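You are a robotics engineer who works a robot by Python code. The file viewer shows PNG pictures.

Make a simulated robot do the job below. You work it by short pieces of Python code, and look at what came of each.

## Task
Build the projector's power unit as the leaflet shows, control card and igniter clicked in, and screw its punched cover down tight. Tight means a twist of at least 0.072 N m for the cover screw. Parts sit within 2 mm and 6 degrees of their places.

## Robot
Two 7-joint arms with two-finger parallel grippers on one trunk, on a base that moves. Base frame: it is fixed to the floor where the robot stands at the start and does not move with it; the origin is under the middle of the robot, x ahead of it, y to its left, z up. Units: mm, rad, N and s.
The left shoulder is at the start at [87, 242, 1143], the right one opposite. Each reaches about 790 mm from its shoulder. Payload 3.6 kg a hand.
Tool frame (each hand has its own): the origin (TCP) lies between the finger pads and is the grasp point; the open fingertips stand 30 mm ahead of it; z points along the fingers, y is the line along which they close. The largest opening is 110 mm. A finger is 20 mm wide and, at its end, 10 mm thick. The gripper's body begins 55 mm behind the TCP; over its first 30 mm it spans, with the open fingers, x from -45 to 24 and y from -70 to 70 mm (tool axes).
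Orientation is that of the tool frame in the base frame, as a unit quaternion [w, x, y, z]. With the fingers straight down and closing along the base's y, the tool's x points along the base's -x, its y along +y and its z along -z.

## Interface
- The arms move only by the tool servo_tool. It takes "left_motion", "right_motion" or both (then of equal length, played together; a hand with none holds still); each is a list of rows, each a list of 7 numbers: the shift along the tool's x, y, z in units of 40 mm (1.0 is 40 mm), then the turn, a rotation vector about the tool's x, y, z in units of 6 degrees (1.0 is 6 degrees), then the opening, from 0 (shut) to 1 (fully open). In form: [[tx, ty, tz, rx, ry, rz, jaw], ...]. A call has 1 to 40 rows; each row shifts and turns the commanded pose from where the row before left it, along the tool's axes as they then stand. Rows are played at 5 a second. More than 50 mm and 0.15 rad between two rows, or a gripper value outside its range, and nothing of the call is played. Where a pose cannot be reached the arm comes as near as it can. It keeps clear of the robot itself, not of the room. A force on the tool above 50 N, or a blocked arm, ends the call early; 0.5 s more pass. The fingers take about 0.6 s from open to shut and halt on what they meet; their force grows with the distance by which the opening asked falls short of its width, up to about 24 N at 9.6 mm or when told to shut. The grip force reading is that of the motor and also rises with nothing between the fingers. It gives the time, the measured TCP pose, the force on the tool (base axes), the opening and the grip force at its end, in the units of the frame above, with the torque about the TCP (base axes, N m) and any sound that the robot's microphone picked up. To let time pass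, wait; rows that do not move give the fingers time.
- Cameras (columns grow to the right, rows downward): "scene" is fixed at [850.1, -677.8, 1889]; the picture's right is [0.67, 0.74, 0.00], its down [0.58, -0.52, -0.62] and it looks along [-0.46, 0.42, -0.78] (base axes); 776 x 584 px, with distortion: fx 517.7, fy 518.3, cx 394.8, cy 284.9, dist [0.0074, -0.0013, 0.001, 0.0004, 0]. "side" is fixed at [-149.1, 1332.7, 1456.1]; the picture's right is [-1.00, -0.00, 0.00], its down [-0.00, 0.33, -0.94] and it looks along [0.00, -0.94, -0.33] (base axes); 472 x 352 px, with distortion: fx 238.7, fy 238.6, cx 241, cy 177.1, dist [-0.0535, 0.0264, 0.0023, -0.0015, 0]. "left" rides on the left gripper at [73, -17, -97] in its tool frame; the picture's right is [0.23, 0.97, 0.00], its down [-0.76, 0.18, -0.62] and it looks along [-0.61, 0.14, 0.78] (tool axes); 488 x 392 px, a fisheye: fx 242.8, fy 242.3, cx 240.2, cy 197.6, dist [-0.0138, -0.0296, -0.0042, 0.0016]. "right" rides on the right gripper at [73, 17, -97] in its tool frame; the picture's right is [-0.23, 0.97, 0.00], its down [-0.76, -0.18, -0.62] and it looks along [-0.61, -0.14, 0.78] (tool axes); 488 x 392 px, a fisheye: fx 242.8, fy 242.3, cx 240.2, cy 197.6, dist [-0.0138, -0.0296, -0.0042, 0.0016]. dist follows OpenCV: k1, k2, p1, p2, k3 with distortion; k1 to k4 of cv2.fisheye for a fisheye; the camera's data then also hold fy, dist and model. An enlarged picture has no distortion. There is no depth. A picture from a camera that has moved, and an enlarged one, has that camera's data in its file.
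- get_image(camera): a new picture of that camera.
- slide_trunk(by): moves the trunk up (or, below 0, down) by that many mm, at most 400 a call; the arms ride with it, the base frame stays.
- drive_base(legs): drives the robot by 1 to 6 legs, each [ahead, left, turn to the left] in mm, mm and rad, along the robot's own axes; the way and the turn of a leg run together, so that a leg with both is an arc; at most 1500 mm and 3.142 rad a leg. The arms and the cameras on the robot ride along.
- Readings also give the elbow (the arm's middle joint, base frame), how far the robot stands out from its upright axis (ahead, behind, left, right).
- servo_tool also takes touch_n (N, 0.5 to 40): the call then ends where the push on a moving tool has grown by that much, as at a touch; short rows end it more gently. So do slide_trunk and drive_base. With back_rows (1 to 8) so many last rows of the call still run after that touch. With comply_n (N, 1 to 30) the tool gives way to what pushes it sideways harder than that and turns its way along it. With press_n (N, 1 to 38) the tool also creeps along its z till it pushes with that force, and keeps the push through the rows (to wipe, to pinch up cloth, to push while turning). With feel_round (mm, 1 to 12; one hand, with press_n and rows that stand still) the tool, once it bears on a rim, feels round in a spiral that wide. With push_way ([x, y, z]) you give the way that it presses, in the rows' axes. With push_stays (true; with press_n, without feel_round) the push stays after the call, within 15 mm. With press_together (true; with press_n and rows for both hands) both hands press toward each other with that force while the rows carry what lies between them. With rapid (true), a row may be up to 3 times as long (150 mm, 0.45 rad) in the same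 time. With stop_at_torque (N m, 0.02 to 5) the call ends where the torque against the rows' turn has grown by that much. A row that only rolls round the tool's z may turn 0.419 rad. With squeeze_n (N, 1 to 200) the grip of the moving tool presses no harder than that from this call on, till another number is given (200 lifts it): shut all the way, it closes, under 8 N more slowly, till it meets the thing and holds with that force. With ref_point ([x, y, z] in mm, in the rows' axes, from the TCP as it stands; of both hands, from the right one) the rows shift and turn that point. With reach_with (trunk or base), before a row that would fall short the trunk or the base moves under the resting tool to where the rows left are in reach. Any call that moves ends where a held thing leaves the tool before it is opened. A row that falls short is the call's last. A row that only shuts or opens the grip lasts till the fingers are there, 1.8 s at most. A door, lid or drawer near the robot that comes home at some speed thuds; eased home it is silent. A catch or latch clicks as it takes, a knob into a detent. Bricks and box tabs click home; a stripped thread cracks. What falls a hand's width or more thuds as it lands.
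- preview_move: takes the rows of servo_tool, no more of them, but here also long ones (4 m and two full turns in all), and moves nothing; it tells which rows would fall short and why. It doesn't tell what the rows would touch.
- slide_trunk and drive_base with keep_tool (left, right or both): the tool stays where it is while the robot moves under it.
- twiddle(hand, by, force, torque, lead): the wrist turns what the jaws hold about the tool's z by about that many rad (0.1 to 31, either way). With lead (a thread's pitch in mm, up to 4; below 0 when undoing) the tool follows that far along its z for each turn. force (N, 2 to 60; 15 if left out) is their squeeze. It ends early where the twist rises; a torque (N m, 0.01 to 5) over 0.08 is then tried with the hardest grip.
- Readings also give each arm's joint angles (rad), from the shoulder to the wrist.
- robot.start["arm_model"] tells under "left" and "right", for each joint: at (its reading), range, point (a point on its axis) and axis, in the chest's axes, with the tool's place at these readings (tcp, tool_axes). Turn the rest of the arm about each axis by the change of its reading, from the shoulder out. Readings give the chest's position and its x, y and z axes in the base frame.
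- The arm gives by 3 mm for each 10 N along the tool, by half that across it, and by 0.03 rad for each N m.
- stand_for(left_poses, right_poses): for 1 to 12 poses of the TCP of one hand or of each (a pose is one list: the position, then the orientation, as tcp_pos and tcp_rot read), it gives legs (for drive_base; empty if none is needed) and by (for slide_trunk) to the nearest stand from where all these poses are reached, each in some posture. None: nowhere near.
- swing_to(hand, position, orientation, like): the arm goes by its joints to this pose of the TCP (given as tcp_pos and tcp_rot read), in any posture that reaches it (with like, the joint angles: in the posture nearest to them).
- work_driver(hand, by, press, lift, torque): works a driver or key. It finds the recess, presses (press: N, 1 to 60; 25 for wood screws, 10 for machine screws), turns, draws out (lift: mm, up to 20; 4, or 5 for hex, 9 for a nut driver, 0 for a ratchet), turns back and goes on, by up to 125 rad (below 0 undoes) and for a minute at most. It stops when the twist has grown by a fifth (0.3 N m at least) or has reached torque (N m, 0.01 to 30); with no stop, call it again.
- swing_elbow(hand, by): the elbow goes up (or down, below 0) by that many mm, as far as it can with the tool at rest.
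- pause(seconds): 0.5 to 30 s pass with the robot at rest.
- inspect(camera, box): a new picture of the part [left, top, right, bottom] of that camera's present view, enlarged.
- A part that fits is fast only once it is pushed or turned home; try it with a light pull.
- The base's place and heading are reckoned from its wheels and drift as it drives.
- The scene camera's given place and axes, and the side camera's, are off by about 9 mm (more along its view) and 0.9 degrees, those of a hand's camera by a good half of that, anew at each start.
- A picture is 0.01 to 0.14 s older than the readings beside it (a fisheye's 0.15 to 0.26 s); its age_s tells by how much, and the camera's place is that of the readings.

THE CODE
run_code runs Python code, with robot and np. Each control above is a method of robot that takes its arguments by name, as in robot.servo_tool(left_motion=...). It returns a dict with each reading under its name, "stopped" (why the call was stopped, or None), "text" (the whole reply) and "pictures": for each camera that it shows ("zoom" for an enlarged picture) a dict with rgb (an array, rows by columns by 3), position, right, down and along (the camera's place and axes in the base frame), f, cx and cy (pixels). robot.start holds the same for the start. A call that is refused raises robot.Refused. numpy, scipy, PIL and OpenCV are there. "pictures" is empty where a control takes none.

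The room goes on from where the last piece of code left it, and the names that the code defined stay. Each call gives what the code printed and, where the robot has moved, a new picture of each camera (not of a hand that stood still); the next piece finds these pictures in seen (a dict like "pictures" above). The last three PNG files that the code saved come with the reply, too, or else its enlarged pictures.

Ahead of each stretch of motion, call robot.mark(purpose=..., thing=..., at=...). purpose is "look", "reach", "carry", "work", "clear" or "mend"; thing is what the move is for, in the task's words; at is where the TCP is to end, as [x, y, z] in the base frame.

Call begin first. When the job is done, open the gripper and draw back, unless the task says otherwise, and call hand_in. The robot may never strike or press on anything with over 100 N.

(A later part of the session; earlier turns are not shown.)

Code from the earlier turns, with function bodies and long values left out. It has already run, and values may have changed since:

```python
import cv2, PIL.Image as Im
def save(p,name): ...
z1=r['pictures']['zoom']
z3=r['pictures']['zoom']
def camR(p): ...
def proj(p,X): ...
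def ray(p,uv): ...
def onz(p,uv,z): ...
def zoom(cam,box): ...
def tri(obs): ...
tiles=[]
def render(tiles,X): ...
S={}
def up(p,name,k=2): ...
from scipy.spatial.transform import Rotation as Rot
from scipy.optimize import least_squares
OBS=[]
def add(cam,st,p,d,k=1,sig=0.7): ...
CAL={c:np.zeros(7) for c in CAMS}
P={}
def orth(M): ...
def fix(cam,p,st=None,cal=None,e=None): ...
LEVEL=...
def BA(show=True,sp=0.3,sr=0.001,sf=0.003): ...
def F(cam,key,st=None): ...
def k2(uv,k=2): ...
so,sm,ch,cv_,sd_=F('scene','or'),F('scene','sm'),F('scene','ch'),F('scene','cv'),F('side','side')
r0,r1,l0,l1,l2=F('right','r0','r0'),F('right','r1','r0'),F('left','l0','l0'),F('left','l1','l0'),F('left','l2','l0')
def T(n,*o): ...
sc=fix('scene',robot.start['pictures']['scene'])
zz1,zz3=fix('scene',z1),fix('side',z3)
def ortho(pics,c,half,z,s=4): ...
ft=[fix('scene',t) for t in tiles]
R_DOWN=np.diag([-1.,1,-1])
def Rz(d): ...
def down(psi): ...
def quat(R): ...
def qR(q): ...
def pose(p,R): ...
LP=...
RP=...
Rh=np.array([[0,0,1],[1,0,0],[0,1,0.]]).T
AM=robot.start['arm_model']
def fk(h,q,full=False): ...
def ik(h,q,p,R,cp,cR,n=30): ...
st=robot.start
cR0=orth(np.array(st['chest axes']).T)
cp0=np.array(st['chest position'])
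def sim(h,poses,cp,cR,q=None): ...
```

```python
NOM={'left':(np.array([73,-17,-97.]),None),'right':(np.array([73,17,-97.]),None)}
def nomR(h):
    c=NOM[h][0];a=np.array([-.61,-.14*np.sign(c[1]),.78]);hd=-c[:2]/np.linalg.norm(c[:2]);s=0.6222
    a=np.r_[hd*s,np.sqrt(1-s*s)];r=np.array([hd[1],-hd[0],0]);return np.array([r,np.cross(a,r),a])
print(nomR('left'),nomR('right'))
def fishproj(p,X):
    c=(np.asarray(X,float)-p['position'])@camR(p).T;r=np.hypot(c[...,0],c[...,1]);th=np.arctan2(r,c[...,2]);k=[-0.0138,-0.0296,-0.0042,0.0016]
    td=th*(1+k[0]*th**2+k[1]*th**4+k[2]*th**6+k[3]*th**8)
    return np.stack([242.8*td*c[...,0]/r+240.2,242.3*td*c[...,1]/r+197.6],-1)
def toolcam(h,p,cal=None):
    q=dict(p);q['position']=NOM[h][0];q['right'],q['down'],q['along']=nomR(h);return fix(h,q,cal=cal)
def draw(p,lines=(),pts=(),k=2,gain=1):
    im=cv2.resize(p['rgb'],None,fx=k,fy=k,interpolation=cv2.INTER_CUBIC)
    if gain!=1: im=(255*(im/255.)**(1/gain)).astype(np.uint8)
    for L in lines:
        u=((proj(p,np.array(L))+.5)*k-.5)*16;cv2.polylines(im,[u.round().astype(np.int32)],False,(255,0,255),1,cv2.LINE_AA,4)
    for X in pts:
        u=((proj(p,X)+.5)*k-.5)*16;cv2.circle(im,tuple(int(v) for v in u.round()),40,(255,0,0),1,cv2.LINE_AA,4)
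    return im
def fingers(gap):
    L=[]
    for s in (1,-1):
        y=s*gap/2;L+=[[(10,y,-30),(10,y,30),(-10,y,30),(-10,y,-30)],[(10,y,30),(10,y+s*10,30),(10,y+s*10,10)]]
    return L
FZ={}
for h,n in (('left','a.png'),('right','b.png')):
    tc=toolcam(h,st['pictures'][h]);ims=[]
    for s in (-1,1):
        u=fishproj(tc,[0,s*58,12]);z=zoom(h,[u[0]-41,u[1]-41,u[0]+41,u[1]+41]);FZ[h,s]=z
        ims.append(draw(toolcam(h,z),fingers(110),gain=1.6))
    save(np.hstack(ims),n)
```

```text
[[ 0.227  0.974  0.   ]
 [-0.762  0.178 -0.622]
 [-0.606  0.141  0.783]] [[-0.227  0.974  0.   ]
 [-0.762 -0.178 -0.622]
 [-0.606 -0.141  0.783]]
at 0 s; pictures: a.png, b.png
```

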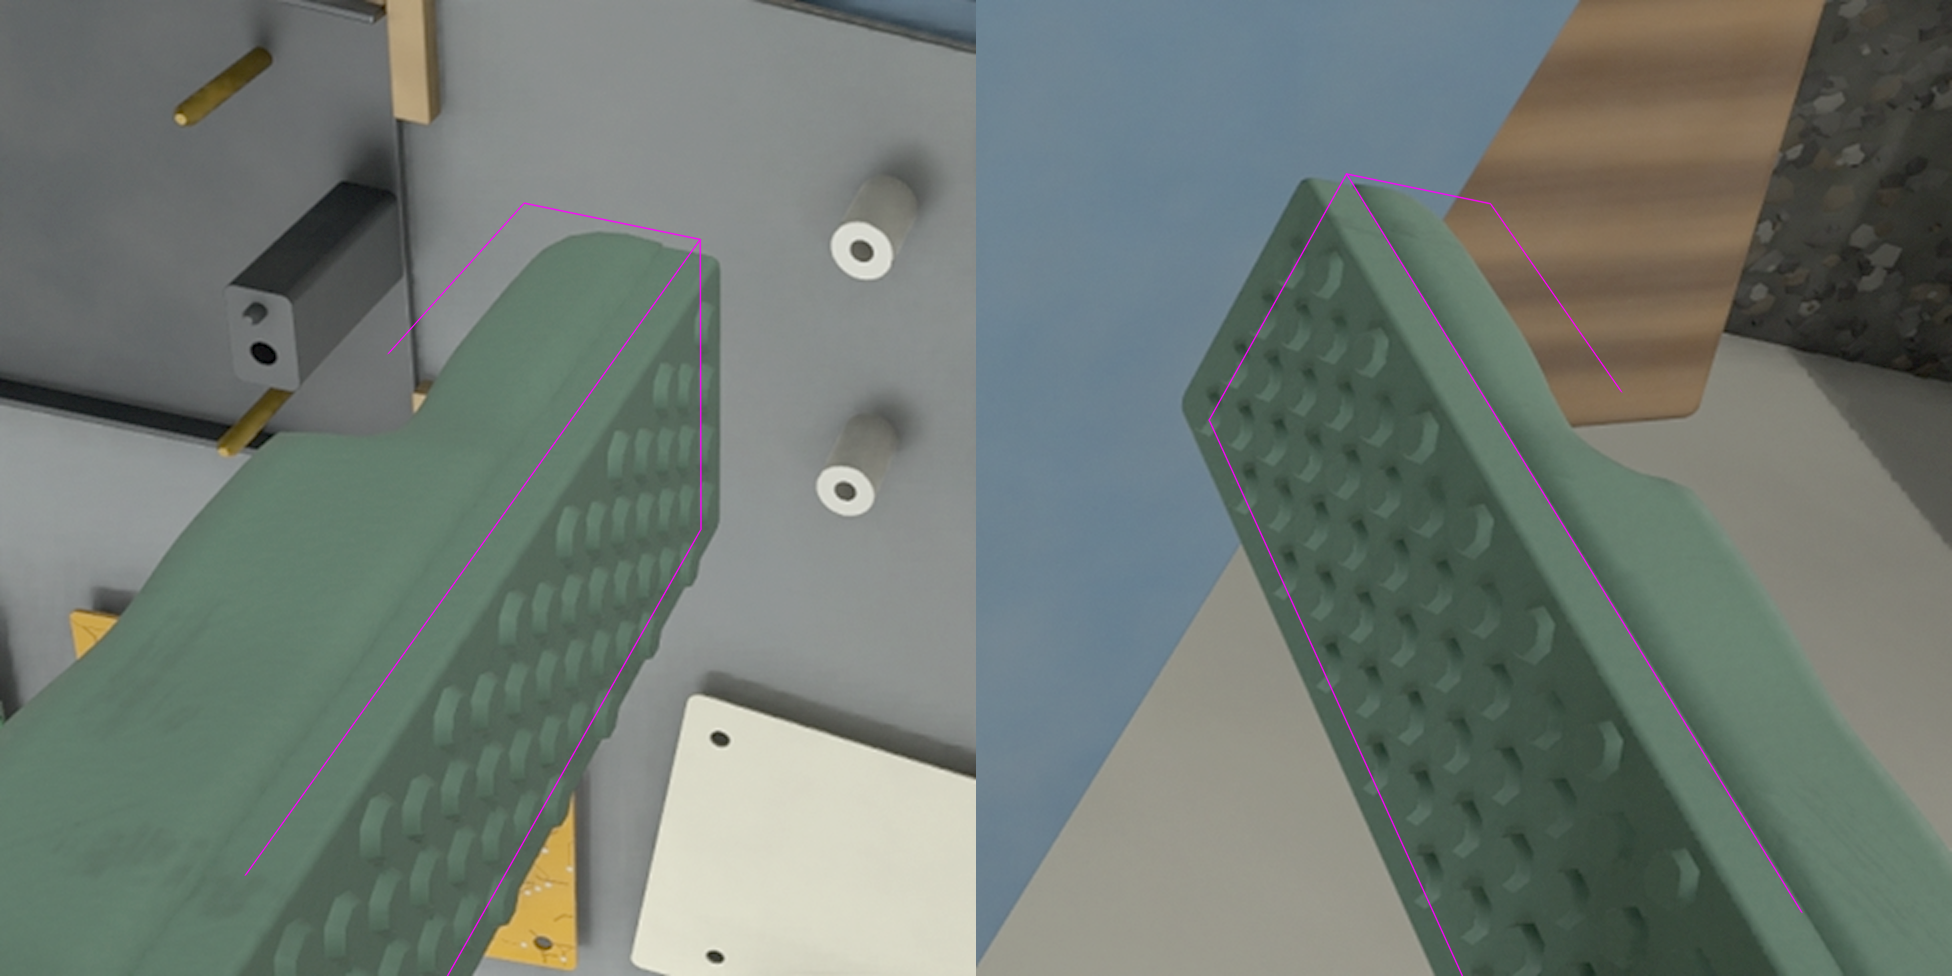

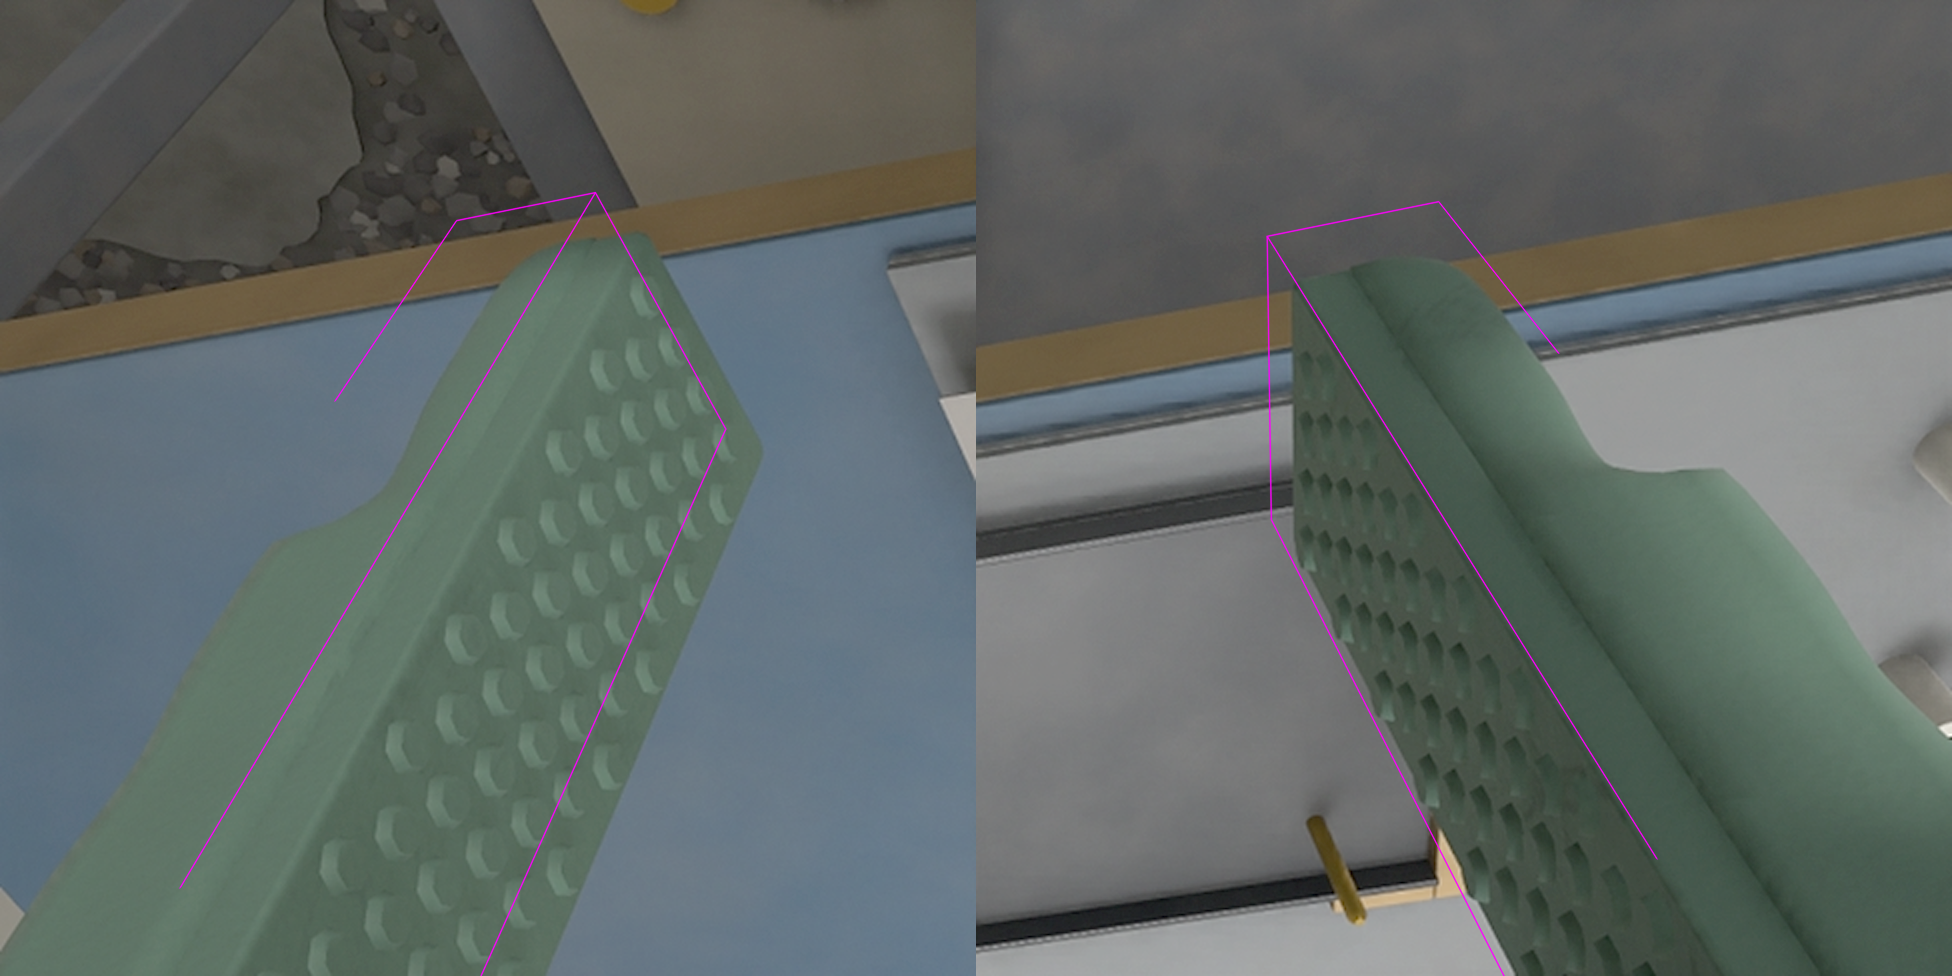

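```python
def rd(r,hs=('left','right')):
    print('t',r['time'],'stopped',r['stopped'])
    for h in hs:
        R=qR(r[h+'_tcp_rot']);print(h,r[h+'_tcp_pos'],'rpy',Rot.from_matrix(R@R_DOWN.T).as_euler('zyx',degrees=True)[::-1].round(2),'F',r[h+'_force'],'T',r[h+'_wrist_torque'],'gap',r[h+'_finger_gap'],'gf',r[h+'_gripper_force'],'q',r[h+'_joint angles'])
robot.mark(purpose='reach',thing='insulating sheet',at=[681,73,1165])
r=robot.drive_base(legs=[[240,-100,0]]);print(r['text']);last=r
def fkw(h,r):
    t,R=fk(h,r[h+'_joint angles']);cR=orth(np.array(r['chest axes']).T);return np.array(r['chest position'])+cR@t,cR@R
def cam2tool(h,p):
    R=orth(camR(p)).T@nomR(h);return p['position']-R@NOM[h][0],R
def rpy(R): return Rot.from_matrix(R@R_DOWN.T).as_euler('zyx',degrees=True)[::-1].round(2)
for h in ('left','right'):
    for i in range(2):
        p=robot.get_image(camera=h)['pictures'][h];t,R=cam2tool(h,p);print(h,t,rpy(R))
    t,R=fkw(h,r);print(t,rpy(R))
```

```text
time: 3.9
left_tcp_pos: [673.3, 75.2, 1164.1]
left_tcp_rot: [-0.001, -0.005, 1.0, 0.0]
left_force: [-0.5, 0.6, -0.9]
left_wrist_torque: [-0.01, 0.03, 0.02]
left_finger_gap: 109.9
left_gripper_force: 0.1
left_joint angles: [2.428, 0.684, -1.738, 1.806, 2.857, -2.114, 1.841]
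left_elbow: [524.0, 319.6, 1301.3]
right_tcp_pos: [606.6, -278.7, 1123.2]
right_tcp_rot: [-0.001, -0.004, 1.0, -0.001]
right_force: [-0.4, -0.6, -0.2]
right_wrist_torque: [0.0, -0.03, 0.05]
right_finger_gap: 110.0
right_gripper_force: 0.0
right_joint angles: [2.189, 0.824, -1.442, 2.152, -1.854, 2.21, -2.525]
right_elbow: [536.8, -552.3, 1243.1]
trunk travel left (down, up): [-259.0, 504.0]
robot x, y, heading: [231.6, -100.8, 0.007]
stands out: [496.0, 308.0, 484.0, 516.0]
chest position: [301.8, -100.4, 1147.4]
chest axes: [[0.9823, 0.007, -0.1871], [-0.0071, 1.0, 0.0002], [0.1871, 0.0011, 0.9823]]
left [ 673.246   75.284 1165.05 ] [0.05 0.05 0.55]
left [ 673.246   75.284 1165.05 ] [0.05 0.05 0.55]
[ 672.72    75.188 1166.403] [ 0.04 -0.03  0.32]
right [ 605.276 -280.872 1122.308] [-0.02  0.08  0.37]
right [ 605.276 -280.872 1122.308] [-0.02  0.08  0.37]
[ 605.333 -278.346 1124.69 ] [-0.04  0.15  0.32]
at 4 s; pictures: scene, right, left, side
```

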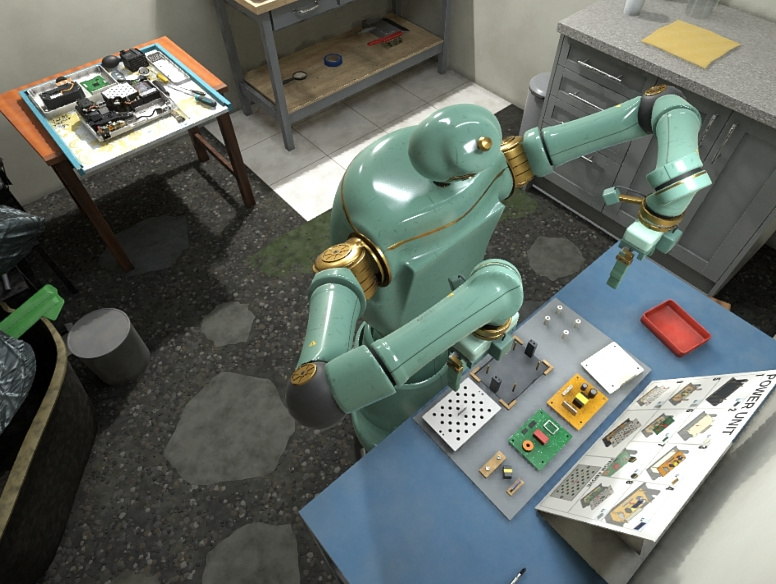

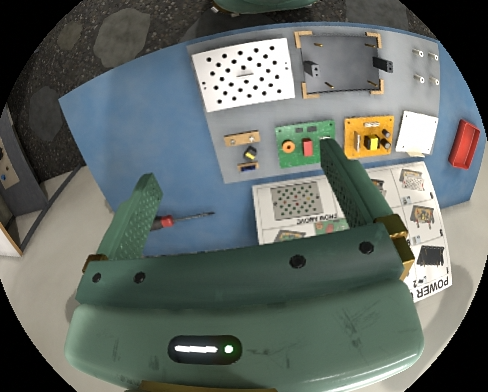

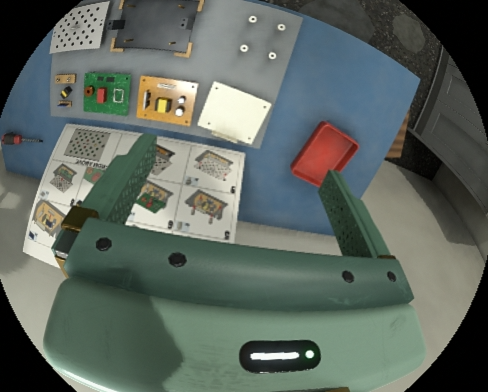

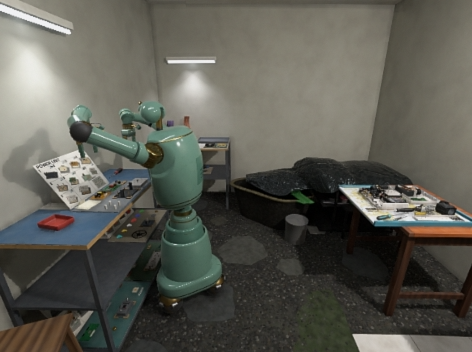

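```python
from scipy.ndimage import map_coordinates, gaussian_filter
RAD={}
for n in P:
    if n[0] in 'iog' and n[1] in 'nf': RAD[n]=2.4
    if n[0]=='s': RAD[n]=2.3
    if n[0]=='h': RAD[n]=2.4
    if n[0]=='q': RAD[n]=3.8
    if n[:2]=='cb': RAD[n]=2.65
    if n[:2]=='cs': RAD[n]=1.9
def circ(p,X,r,search=3.0,ax=None):
    s=20/r;hw=1.5*r+search;n=int(hw*s);g=np.arange(-n,n+1)/s
    ax=np.eye(3)[:2] if ax is None else ax
    G=X+g[None,:,None]*ax[0]+g[:,None,None]*ax[1];uv=proj(p,G).astype(np.float32)
    im=cv2.remap(p['rgb'],uv[...,0],uv[...,1],cv2.INTER_CUBIC,borderMode=cv2.BORDER_REPLICATE);f=cv2.GaussianBlur(im.astype(np.float32),(0,0),1.2)
    gx=cv2.Sobel(f,cv2.CV_32F,1,0)/8;gy=cv2.Sobel(f,cv2.CV_32F,0,1)/8
    A=np.linspace(0,2*np.pi,48,endpoint=False);m=int(search*s);sc=np.zeros((2*m+1,2*m+1))
    for a in A:
        d=np.sqrt(np.linalg.norm(gx*np.cos(a)+gy*np.sin(a),axis=-1));dx,dy=int(round(20*np.cos(a))),int(round(20*np.sin(a)))
        sc+=d[n-m+dy:n+m+1+dy,n-m+dx:n+m+1+dx]
    iy,ix=np.unravel_index(sc.argmax(),sc.shape);c=np.array([ix-m+n,iy-m+n],float);rr=20.
    for it in range(2):
        t=rr+np.linspace(-4.5,4.5,37);xs=(c[0]+np.cos(A)[:,None]*t).astype(np.float32);ys=(c[1]+np.sin(A)[:,None]*t).astype(np.float32)
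        d=np.linalg.norm(cv2.remap(gx,xs,ys,1)*np.cos(A)[:,None,None]+cv2.remap(gy,xs,ys,1)*np.sin(A)[:,None,None],axis=-1)
        w=np.clip(d-0.7*d.max(1,keepdims=True),0,None)+1e-9;e=(w*t).sum(1)/w.sum(1);E=c+np.c_[np.cos(A),np.sin(A)]*e[:,None]
        o=least_squares(lambda x:np.linalg.norm(E-x[:2],axis=1)-x[2],np.r_[c,rr],loss='cauchy',f_scale=.4);c,rr=o.x[:2],o.x[2]
    Y=X+(c[0]-n)/s*ax[0]+(c[1]-n)/s*ax[1];ok=(np.abs(o.fun)<.9).mean()
    cv2.circle(im,(int(c[0]*16),int(c[1]*16)),int((rr+4)*16),(255,0,255),1,cv2.LINE_AA,4)
    return dict(X=Y,uv=proj(p,Y),r=rr/s,ok=ok,g=float(np.median(d.max(1))),im=cv2.resize(im,(150,150)))
def sheet(items,name):
    ims=[]
    for n,d in items:
        im=d['im'].copy();cv2.putText(im,'%s %.2f %.2f'%(n,d['r'],d['ok']),(2,12),0,.42,(0,255,0) if d.get('good') else (255,0,0),1);ims.append(im)
    while len(ims)%10: ims.append(np.zeros((150,150,3),np.uint8))
    save(np.vstack([np.hstack(ims[i:i+10]) for i in range(0,len(ims),10)]),name)
def mkcam(C,R,p={}):
    q=dict(p);q['position']=np.array(C);q['right'],q['down'],q['along']=R;return q
HE={h:CAL[h][:6].copy() for h in ('left','right')}
def handeye(h,e=None):
    e=HE[h] if e is None else e;R0=nomR(h);return NOM[h][0]+e[:3]@R0,Rot.from_rotvec(e[3:6]).as_matrix()@R0
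def hcam(h,T,p={}):
    c,Rc=handeye(h);return mkcam(T[0]+T[1]@c,Rc@T[1].T,p)
def hidden(h,T,X,gap):
    c,Rc=handeye(h);x=T[1].T@(X-T[0]);Q=c+np.linspace(0,1,400)[:,None]*(x-c)
    body=(np.abs(Q[:,0])<25)&(np.abs(Q[:,1])<70)&(Q[:,2]<-52)
    fin=(np.abs(Q[:,0])<11)&(np.abs(Q[:,1])>gap/2-1)&(np.abs(Q[:,1])<gap/2+np.where(Q[:,2]>10,10,15))&(Q[:,2]<31)&(Q[:,2]>-56)
    return body.any() or fin.any()
def zoomat(h,T,X,w=82):
    u=fishproj(hcam(h,T),X);x0=np.clip(u[0]-w/2,0,488-w);y0=np.clip(u[1]-w/2,0,392-w)
    return hcam(h,T,zoom(h,[x0,y0,x0+w,y0+w]))
def detect(h,T,pts,gap,search=3.,cache=None):
    out={};cache=[] if cache is None else cache;cam=hcam(h,T)
    for n,X in pts.items():
        u=fishproj(cam,X)
        if not(6<u[0]<482 and 5<u[1]<386) or np.hypot(u[0]-240,u[1]-198)>245 or hidden(h,T,X,gap): continue
        z=None;m=RAD[n]*1.3+min(search,2)
        for t in cache:
            t=hcam(h,T,t);v=proj(t,X+np.array([[m,m,0],[-m,m,0],[m,-m,0],[-m,-m,0]]))
            if v.min()>0 and v[:,0].max()<t['rgb'].shape[1] and v[:,1].max()<t['rgb'].shape[0]: z=t;break
        if z is None:
            try: z=zoomat(h,T,X);cache.append(z)
            except robot.Refused as e: continue
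        d=circ(z,X,RAD[n],search);d['p']={k:z[k] for k in('f','cx','cy')};d['good']=d['ok']>.85 and abs(d['r']/RAD[n]-1)<.1 and d['g']>1.5;out[n]=d
    return out
def pnp(h,T,det,pts=None,sp=1.5,sr=.003):
    pts=P if pts is None else pts;g=[(pts[n],d) for n,d in det.items() if d['good']]
    def mk(x): return T[0]+x[:3],Rot.from_rotvec(x[3:]).as_matrix()@T[1]
    def res(x):
        cam=hcam(h,mk(x));return np.concatenate([(proj({**cam,**d['p']},X)-d['uv'])/(0.3+0.06*d['p']['f']/np.linalg.norm(X-cam['position'])) for X,d in g]+[x[:3]/sp,x[3:]/sr])
    o=least_squares(res,np.zeros(6),loss='soft_l1',f_scale=2,x_scale=[1,1,1,.003,.003,.003])
    sd=np.sqrt(np.diag(np.linalg.inv(o.jac.T@o.jac)))
    return mk(o.x),len(g),np.sqrt((o.fun[:-6]**2).mean()) if g else 0,sd
def rT(h,r=None):
    r=last if r is None else r;return np.array(r[h+'_tcp_pos'],float),qR(r[h+'_tcp_rot'])
import time;t0=time.time()
DET={};TT={}
for h,nm in (('left','a.png'),('right','b.png')):
    c=[];pts={n:P[n] for n in RAD};d=detect(h,rT(h),pts,110,7,c);T_,n_,e_,sd=pnp(h,rT(h),d,sp=6,sr=.01)
    d=detect(h,T_,pts,110,1.5,c);T_,n_,e_,sd=pnp(h,T_,d,sp=6,sr=.01);print(h,T_[0],rpy(T_[1]),n_,e_,sd);sheet(list(d.items()),nm);DET[h]=d;TT[h]=T_
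SD={}
for n in RAD:
    for k in ('ch','cv','sp','or','sm'):
        p=F('scene',k);u=proj(p,P[n])
        if 14<u[0]<762 and 14<u[1]<570:
            d=circ(p,P[n],RAD[n],1.5);d['good']=d['ok']>.8;SD[n+k]=d;d['k']=k;d['n']=n
sheet(list(SD.items()),'c.png');print(time.time()-t0)
```

```text
left [ 675.055   73.189 1166.8  ] [ 0.14 -0.07  0.32] 21 0.5200750926844169 [0.42  0.304 0.2   0.001 0.001 0.   ]
right [ 606.626 -281.4   1122.932] [-0.04  0.09  0.26] 17 0.47947149941599065 [0.387 0.265 0.241 0.001 0.001 0.   ]
13.369193077087402
at 4 s; pictures: a.png, b.png, c.png
```

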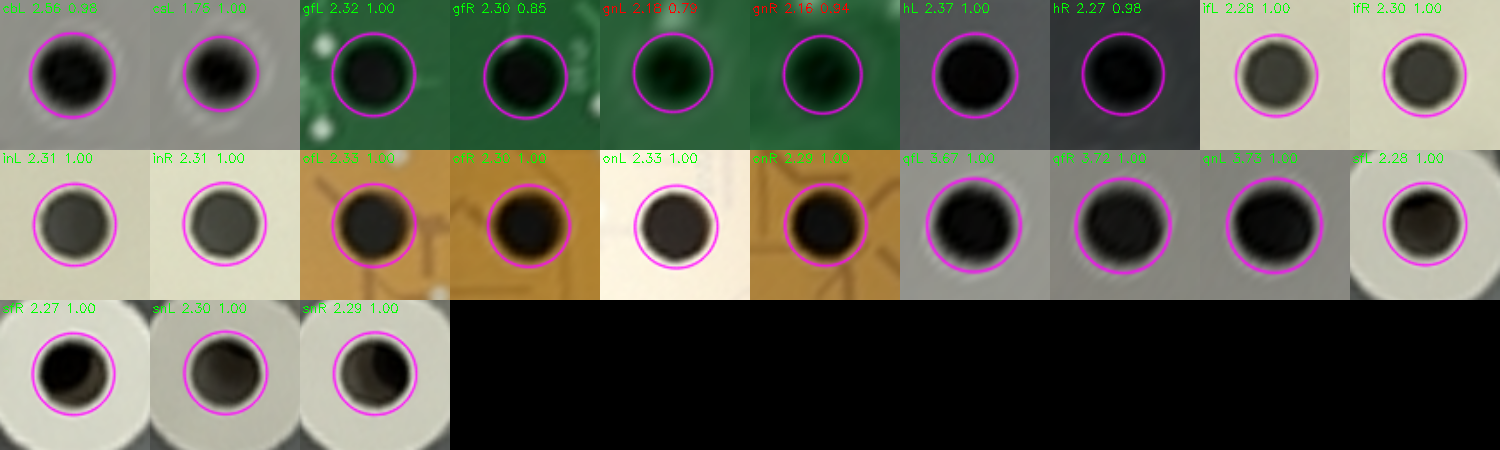

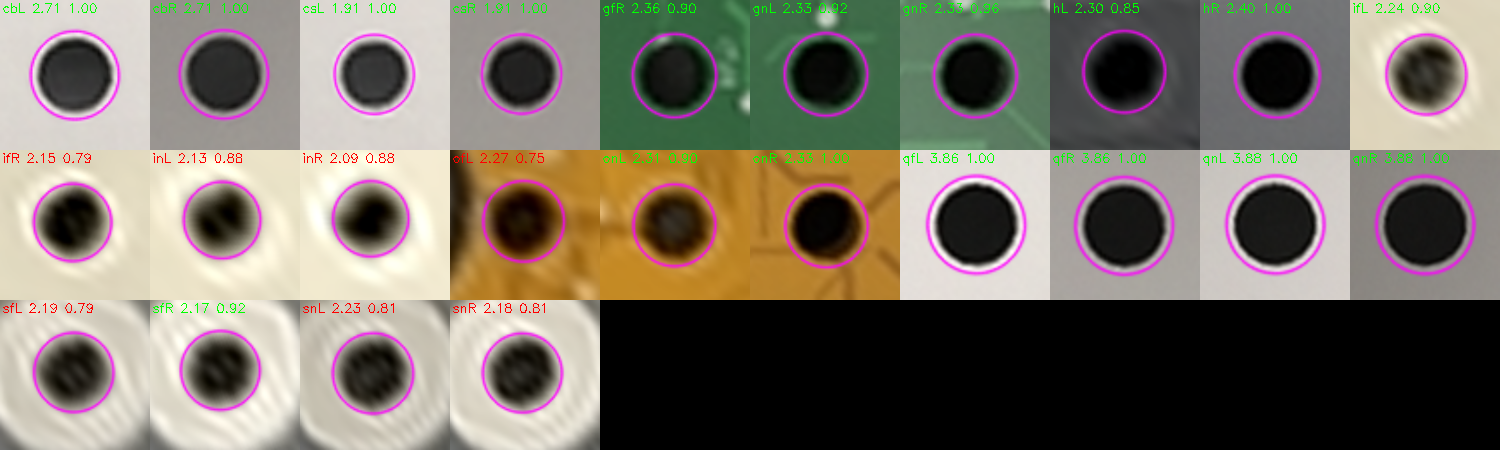

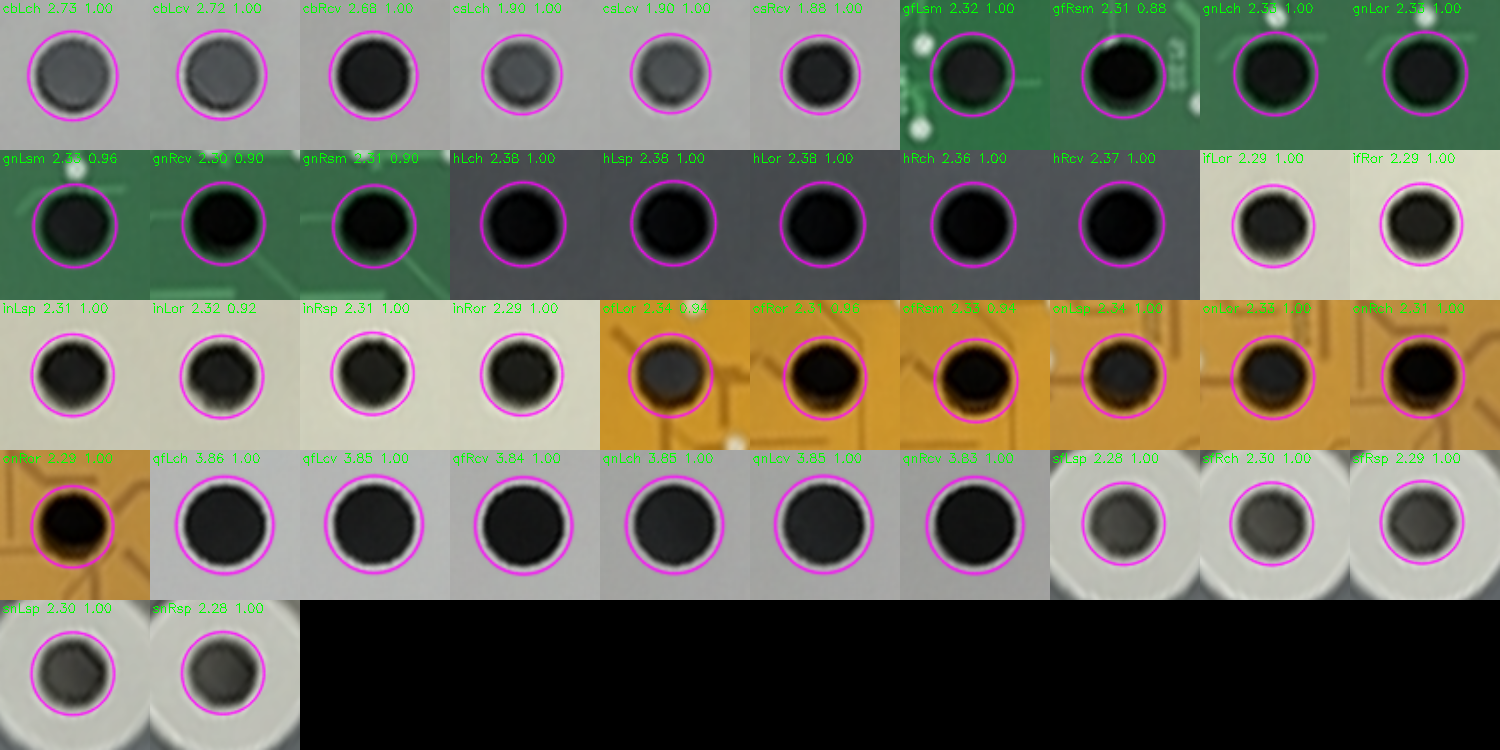

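```python
for n in RAD:
    if n[0] in 'iogs': RAD[n]=2.31
    if n[:2]=='cb': RAD[n]=2.7
    if n[0]=='q': RAD[n]=3.85
O2=[]
for o in OBS:
    if o[0]=='scene' and o[3] in RAD: continue
    O2.append((o[1] or o[0],{k:o[2][k] for k in('f','cx','cy')},o[3],o[4],0.7))
for d in SD.values():
    if d['good']: O2.append(('scene',{k:S[d['k']][k] for k in('f','cx','cy')},d['n'],d['uv'],0.3))
ST={}
for c in ('scene','side'):
    p=st['pictures'][c];q=fix(c,p);ST[c]=dict(h=None,T0=(p['position'],orth(camR(p)).T),T=(q['position'],camR(q).T),sp=10,sr=np.array([.016]*3))
for s,h in (('l0','left'),('r0','right')): ST[s]=dict(h=h,T0=rT(h,st),T=cam2tool(h,st['pictures'][h]),sp=np.array([4,4,1.]),sr=np.array([.002,.002,.006]))
def addst(s,h,T,det,r=None):
    ST[s]=dict(h=h,T0=rT(h,r),T=T,sp=1.,sr=np.array([.002]*3));C=hcam(h,T)['position']
    for n,d in det.items():
        if d['good']: O2.append((s,d['p'],n,d['uv'],0.2+0.04*d['p']['f']/np.linalg.norm(d['X']-C)))
addst('l1','left',TT['left'],DET['left']);addst('r1','right',TT['right'],DET['right'])
FO=[] # hand, intr, gap, side, xsign, uv, kind
def addf(h,p,gap,s,cp=None,cm=None,ep=None,em=None,k=2):
    I={a:p[a] for a in('f','cx','cy')}
    for uv,x,kind in ((cp,1,'c'),(cm,-1,'c'),(ep,1,'e'),(em,-1,'e')):
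        if uv is not None: FO.append((h,I,gap,s,x,k2(uv,k),kind))
addf('left',FZ['left',-1],110,-1,(720,258),(719,527),(250,976),(468,976));addf('left',FZ['left',1],110,1,(327,176),(204,402),(799,976),(459,976))
addf('right',FZ['right',-1],110,-1,(647,231),(765,451),(235,976),(546,976));addf('right',FZ['right',1],110,1,(316,280),(319,560),(741,976),(552,976))
FG=np.array([9.5,.5,30.])
def BA2(show=''):
    global FG
    names=sorted({o[2] for o in O2});sts=list(ST);ns=len(sts)
    si=np.array([sts.index(o[0]) for o in O2]);ni=np.array([names.index(o[2]) for o in O2]);Fo=np.array([o[1]['f'] for o in O2]);CC=np.array([[o[1]['cx'],o[1]['cy']] for o in O2]);UV=np.array([o[3] for o in O2]);SG=np.array([o[4] for o in O2])
    t0=np.array([ST[s]['T0'][0] for s in sts]);R0=np.array([ST[s]['T0'][1] for s in sts]);hi=np.array([{'left':0,'right':1,None:2}[ST[s]['h']] for s in sts])
    pri=np.array([np.r_[np.ones(3)*ST[s]['sp'],ST[s]['sr']] for s in sts])
    x0=np.concatenate([HE['left'],HE['right'],FG]+[np.r_[ST[s]['T'][0]-ST[s]['T0'][0],Rot.from_matrix(ST[s]['T'][1]@ST[s]['T0'][1].T).as_rotvec()] for s in sts]+[P[n] for n in names])
    def un(x): return x[:12].reshape(2,6),x[12:15],x[15:15+6*ns].reshape(-1,6),x[15+6*ns:].reshape(-1,3)
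    def parts(x):
        he,fg,s,X=un(x);H=[handeye('left',he[0]),handeye('right',he[1]),(np.zeros(3),np.eye(3))]
        R=Rot.from_rotvec(s[:,3:]).as_matrix()@R0;C=t0+s[:,:3]+np.einsum('nij,nj->ni',R,np.array([a[0] for a in H])[hi]);Rc=np.array([a[1] for a in H])[hi]@R.transpose(0,2,1)
        v=np.einsum('nij,nj->ni',Rc[si],X[ni]-C[si]);e=v[:,:2]/v[:,2:]*Fo[:,None]+CC-UV;fe=[]
        for h,I,gap,sg,xs,uv,kind in FO:
            c,Rr=H[0 if h=='left' else 1];v=(np.array([[xs*fg[0],sg*(gap/2+fg[1]),fg[2]],[xs*fg[0],sg*(gap/2+fg[1]),-20]])-c)@Rr.T;u=v[:,:2]/v[:,2:]*I['f']+[I['cx'],I['cy']]
            if kind=='c': fe+=list(u[0]-uv)
            else: d=u[1]-u[0];d/=np.linalg.norm(d);fe.append(d[0]*(uv-u[0])[1]-d[1]*(uv-u[0])[0])
        return e,np.array(fe)
    def res(x):
        he,fg,s,X=un(x);D=dict(zip(names,X));e,fe=parts(x);r=e/SG[:,None];r=r/(1+(r/3)**2)**.25
        out=[r.ravel(),fe/1.2,(he/[5,5,6,.01,.01,.01]).ravel(),(fg-[9.7,.5,30])/[.5,.4,.15],(s/pri).ravel()]
        for L in LEVEL:
            z=np.array([D[n][2] for n in L if n in D]);out.append((z-z.mean())/0.05)
        return np.concatenate(out)
    r=least_squares(res,x0,x_scale='jac',method='lm',ftol=1e-6);he,FG,s,X=un(r.x);HE['left'],HE['right']=he;P.update(zip(names,X))
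    for i,k in enumerate(sts): ST[k]['T']=(t0[i]+s[i,:3],Rot.from_rotvec(s[i,3:]).as_matrix()@R0[i])
    sd=un(np.sqrt(np.abs(np.diag(np.linalg.pinv(r.jac.T@r.jac)))));e,fe=parts(r.x)
    print('rms',np.sqrt((e**2).mean()).round(2),[(O2[i][0],O2[i][2],e[i].round(1)) for i in np.argsort(-np.abs(e/SG[:,None]).max(1))[:3]],'fingers',fe.round(1),FG)
    for i in range(2): print(he[i,:3].round(2),(he[i,3:]*1e3).round(1),'sd',sd[0][i,:3].round(2),(sd[0][i,3:]*1e3).round(1))
    for i,k in enumerate(sts): print(k,s[i,:3].round(2),(s[i,3:]*1e3).round(1))
    for i,n in enumerate(names):
        if n[0] in show: print(n,X[i].round(2),sd[3][i].round(1))
def FC(c,p): return mkcam(ST[c]['T'][0],ST[c]['T'][1].T,p)
BA2('pihm')
```

```text
rms 0.2 [('side', 'cfL', array([-1. ,  0.2])), ('side', 'cnR', array([ 0.8, -0.2])), ('scene', 'pfR', array([-0.8, -0.2]))] fingers [ 0.6  1.1  0.7 -0.7 -3.3  3.3 -0.1  0.3 -0.5  0.8  0.3 -0.  -0.6  0.6  0.   0.6  0.8 -0.3  1.2  3.   0.5 -5.6  2.7 -5.2] [ 9.59   0.372 30.006]
[-3.66 -0.06 -3.44] [ 2.6 -7.9 -9.4] sd [0.24 0.28 1.04] [1.4 1.6 1. ]
[ 2.65 -2.29 -8.63] [ 4.9 -3.2  9.5] sd [0.25 0.29 1.07] [1.6 1.6 1. ]
scene [-0.53 -7.59 11.78] [-11.2  -2.1  -1. ]
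side [-9.37 -5.67 -3.45] [3.1 4.5 1.3]
l0 [-3.01  0.62 -1.01] [-2.9  3.9  6. ]
r0 [-1.47 -0.37  0.39] [ 0.7 -0.5  3.8]
l1 [ 0.27 -0.4  -0.04] [-0.8 -1.1 -0.7]
r1 [0.11 0.51 0.58] [ 2. -1. -1.]
hL [593.68 -32.39 879.47] [0.9 0.7 1.7]
hR [ 591.65 -162.15  879.49] [0.9 0.7 1.7]
ifL [785.03 121.09 834.45] [1.3 1.  1.9]
ifR [771.51  39.37 834.45] [1.3 0.9 1.9]
inL [716.12 132.5  834.45] [1.2 1.1 1.9]
inR [700.8   39.92 834.45] [1.1 0.9 1.9]
itL [792.27  97.55 851.38] [1.3 1.  1.9]
itR [783.62  48.53 852.63] [1.3 0.9 1.9]
mfL [807.53 149.07 824.71] [1.4 1.2 1.9]
mnL [529.15 153.14 824.71] [1.  1.1 1.9]
mnR [ 521.92 -345.37  824.7 ] [1.  1.1 1.9]
pfL [628.12 -50.78 862.15] [1.  0.8 1.8]
pfR [ 626.97 -133.75  862.15] [1.  0.8 1.8]
pnL [558.51 -49.69 862.16] [0.9 0.8 1.8]
pnR [ 557.1  -143.51  862.16] [0.9 0.8 1.8]
at 4 s; pictures: none, as the robot has not moved
```

```python
def refresh():
    global so,sm,ch,cv_,sd_,r0,r1,l0,l1,l2
    so,sm,ch,cv_,sd_=FC('scene',S['or']),FC('scene',S['sm']),FC('scene',S['ch']),FC('scene',S['cv']),FC('side',S['side'])
    r0,r1=[hcam('right',ST['r0']['T'],S[k]) for k in('r0','r1')];l0,l1,l2=[hcam('left',ST['l0']['T'],S[k]) for k in('l0','l1','l2')]
refresh()
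HOLE={'nL':(-35,47),'nR':(-35,-47),'fL':(35,47),'fR':(35,-36)}
def frame(pre,PP=None):
    PP=P if PP is None else PP
    A=np.array(list(HOLE.values()),float);B=np.array([PP[pre+k] for k in HOLE]);a=A-A.mean(0);b=B[:,:2]-B[:,:2].mean(0)
    th=np.degrees(np.arctan2((a[:,0]*b[:,1]-a[:,1]*b[:,0]).sum(),(a*b).sum()));c=B.mean(0)-Rz(th)@np.r_[A.mean(0),0]
    return c,th,np.linalg.norm(b)/np.linalg.norm(a)
def loc(fr,X): return (np.asarray(X)-fr[0])@Rz(fr[1])
def wld(fr,x): return fr[0]+np.asarray(x,float)@Rz(fr[1]).T
for k in 'piog': print(k,frame(k))
fp,fi=frame('p'),frame('i')
print('lip',loc(fp,T('lip',(ch,(148,311)),(r0,k2((128,374))),(l0,k2((275,371))))))
print('floor',loc(fp,T('floor',(ch,(223,311)),(r0,k2((244,396))))))
print('tab',loc(fi,P['itL']),loc(fi,P['itR']),'posts',loc(fp,P['hL']),loc(fp,P['hR']))
CUR={'left':ST['l1']['T'],'right':ST['r1']['T']};GAP={'left':110.,'right':110.}
def dense(h,wps,v,w,blend):
    t0,R0=CUR[h];K=[np.r_[t0,0.,GAP[h]]];Rs=[R0]
    for i,wp in enumerate(wps):
        K.append(np.r_[wp[0],i+1,wp[2] if len(wp)>2 and wp[2] is not None else K[-1][4]]);Rs.append(Rs[-1] if len(wp)<2 or wp[1] is None else wp[1])
    from scipy.spatial.transform import Slerp
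    sl=Slerp(np.arange(len(K)),Rot.from_matrix(Rs));D=[K[0]]
    for i in range(1,len(K)):
        if i<len(K)-1:
            a=K[i]+(K[i-1]-K[i])*min(.5,blend/max(1e-6,np.linalg.norm((K[i-1]-K[i])[:3])));b=K[i]+(K[i+1]-K[i])*min(.5,blend/max(1e-6,np.linalg.norm((K[i+1]-K[i])[:3])))
            D+=list(np.linspace(D[-1],a,30)[1:]);D+=[(1-s)**2*a+2*s*(1-s)*K[i]+s*s*b for s in np.linspace(0,1,20)[1:]]
        else: D+=list(np.linspace(D[-1],K[i],30)[1:])
    D=np.array(D);Rr=sl(np.clip(D[:,3],0,len(K)-1))
    ds=np.maximum.reduce([np.linalg.norm(np.diff(D[:,:3],axis=0),axis=1)/v,(Rr[1:]*Rr[:-1].inv()).magnitude()/w,np.abs(np.diff(D[:,4]))/35])+1e-7
    return D,sl,np.r_[0,np.cumsum(ds)]
def mkrows(h,dn,n,na):
    D,sl,s=dn;k=np.arange(n)+.5;vel=np.minimum(1,np.minimum(k,n-k)/na);u=np.cumsum(vel)/vel.sum()*s[-1]
    Q=np.array([np.interp(u,s,D[:,j]) for j in range(5)]).T;t,R=CUR[h];rows=[]
    for q in Q:
        R1=sl(min(q[3],sl.times[-1])).as_matrix();rows.append([float(x) for x in np.r_[R.T@(q[:3]-t)/40,np.degrees(Rot.from_matrix(R.T@R1).as_rotvec())/6,np.clip(q[4]/110,0,1)]]);t,R=q[:3],R1
    return rows,(t,R),Q[-1,4]
def go(left=None,right=None,v=42,w=.14,blend=25,na=2.5,preview=False,hold=0,quiet=False,**kw):
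    global last
    W={h:x for h,x in(('left',left),('right',right)) if x};dn={h:dense(h,x,v,w,blend) for h,x in W.items()}
    L=max(d[2][-1] for d in dn.values());n=max(1,int(np.ceil(L+na if L>na else 2*np.sqrt(L*na))))
    out={h:mkrows(h,dn[h],n,na) for h in W};args={h+'_motion':o[0]+[[0,0,0,0,0,0,o[0][-1][6]]]*hold for h,o in out.items()}
    if preview: print(n,robot.preview_move(**args)['text']);return
    r=robot.servo_tool(**args,**kw);last=r
    for h,o in out.items():
        GAP[h]=o[2];d=rT(h)[0]-o[1][0];CUR[h]=o[1]
        if r['stopped'] or np.linalg.norm(d)>4.5: print('OFF',h,d);CUR[h]=rT(h)
    if not quiet: rd(r,tuple(W));extra(r)
    return r
def extra(r):
    for l in r['text'].split('\n'):
        if not l.startswith(('left_','right_','time','trunk travel','robot x','stands out','chest')) or 'mean' in l: print('  >',l)
tabC=wld(fi,[43.5,0,0]);print(tabC)
WL=[([tabC[0]-25,tabC[1],985],down(fi[1]-80),30),([tabC[0],tabC[1],915],down(fi[1]-90),16)]
WR=[([620,-290,965],down(0),110)]
go(left=WL,preview=True)
```

```text
p (array([592.633, -97.183, 862.156]), np.float64(-0.8719216918411377), np.float64(0.9974442088463455))
i (array([742.917,  80.506, 834.45 ]), np.float64(-9.394746936687117), np.float64(0.9980142700971527))
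o (array([740.156, -49.652, 835.125]), np.float64(-0.8842978662095642), np.float64(0.9980270030989868))
g (array([ 738.147, -179.405,  835.185]), np.float64(-0.8720199648422678), np.float64(0.9984835813904752))
lip [ 540.8 -168.   836. ] [0.5 0.5 0.1]
lip [-50.789 -71.593 -26.187]
floor [ 557.5 -143.6  828. ] [0.1 0.1]
floor [-34.466 -46.928 -34.178]
tab [45.91  24.87  16.927] [ 45.377 -24.9    18.182] posts [ 0.063 64.799 17.313] [  0.006 -64.969  17.33 ]
[785.834  73.406 834.45 ]
16 every row is in reach
at 4 s; pictures: scene, side
```

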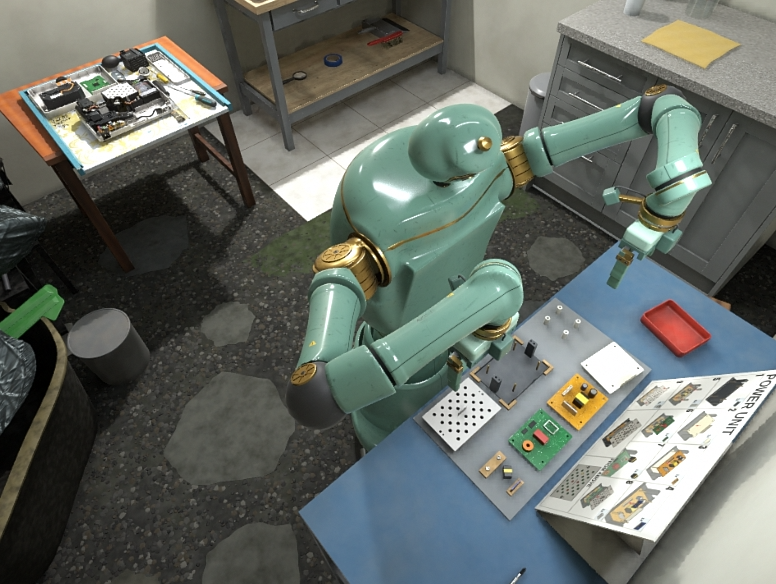

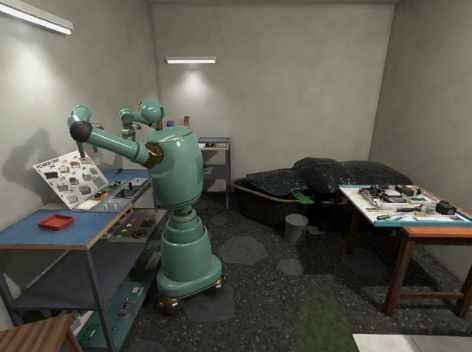

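```python
tabC=wld(fi,[45.5,0,0])
robot.mark(purpose='reach',thing='insulating sheet',at=[float(tabC[0]),float(tabC[1]),873])
go(left=[([tabC[0]-8,tabC[1],965],down(fi[1]-85),24),([tabC[0],tabC[1],900],down(fi[1]-90),16)],blend=50)
LM=[n for n in RAD]
NS=[2]
def locate(h,png=None,keep=True,search=3.5):
    c=[];pts={n:P[n] for n in LM};T0=rT(h);gap=last[h+'_finger_gap']
    d=detect(h,T0,pts,gap,search,c);T_,n_,e_,sd=pnp(h,T0,d)
    d=detect(h,T_,pts,gap,1.,c)
    for n in d: d[n]['good']=d[n]['good'] and np.linalg.norm(d[n]['X']-P[n])<1.
    T_,n_,e_,sd=pnp(h,T0,d)
    print(h,'seen at',T_[0].round(2),rpy(T_[1]),'n',n_,'res %.2f'%e_,'sd',sd[:3].round(2),'| vs plan',(T_[0]-CUR[h][0]).round(2),np.degrees(Rot.from_matrix(T_[1]@CUR[h][1].T).as_rotvec()).round(2),'| vs reading',(T_[0]-T0[0]).round(1))
    if png: sheet(list(d.items()),png)
    if keep: s=h[0]+str(NS[0]);NS[0]+=1;addst(s,h,T_,d);print('station',s)
    CUR[h]=T_;return T_
locate('left','a.png')
z=zoomat('left',CUR['left'],CUR['left'][0]+[0,0,-36]);FZ['l2']=z
save(draw(toolcam('left',z,np.r_[HE['left'],0]),fingers(last['left_finger_gap']),gain=1.4),'b.png')
```

```text
t 7.8 stopped None
left [788.0, 74.2, 899.9] rpy [  0.1    0.24 -99.66] F [0.1, -1.4, 0.7] T [0.01, -0.01, 0.02] gap 17.0 gf 0.1 q [1.382, 0.527, -1.168, 1.511, 2.0, -2.182, -0.089]
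  > left joints allow a turn about the tool's z of: [3.142, -3.316]
left seen at [788.28  73.56 901.01] [  0.07   0.42 -99.39] n 8 res 0.44 sd [0.09 0.13 0.24] | vs plan [0.47 0.48 1.01] [0.07 0.42 0.  ] | vs reading [ 0.3 -0.6  1.1]
station l2
at 8 s; pictures: scene, left, side, a.png, b.png
```

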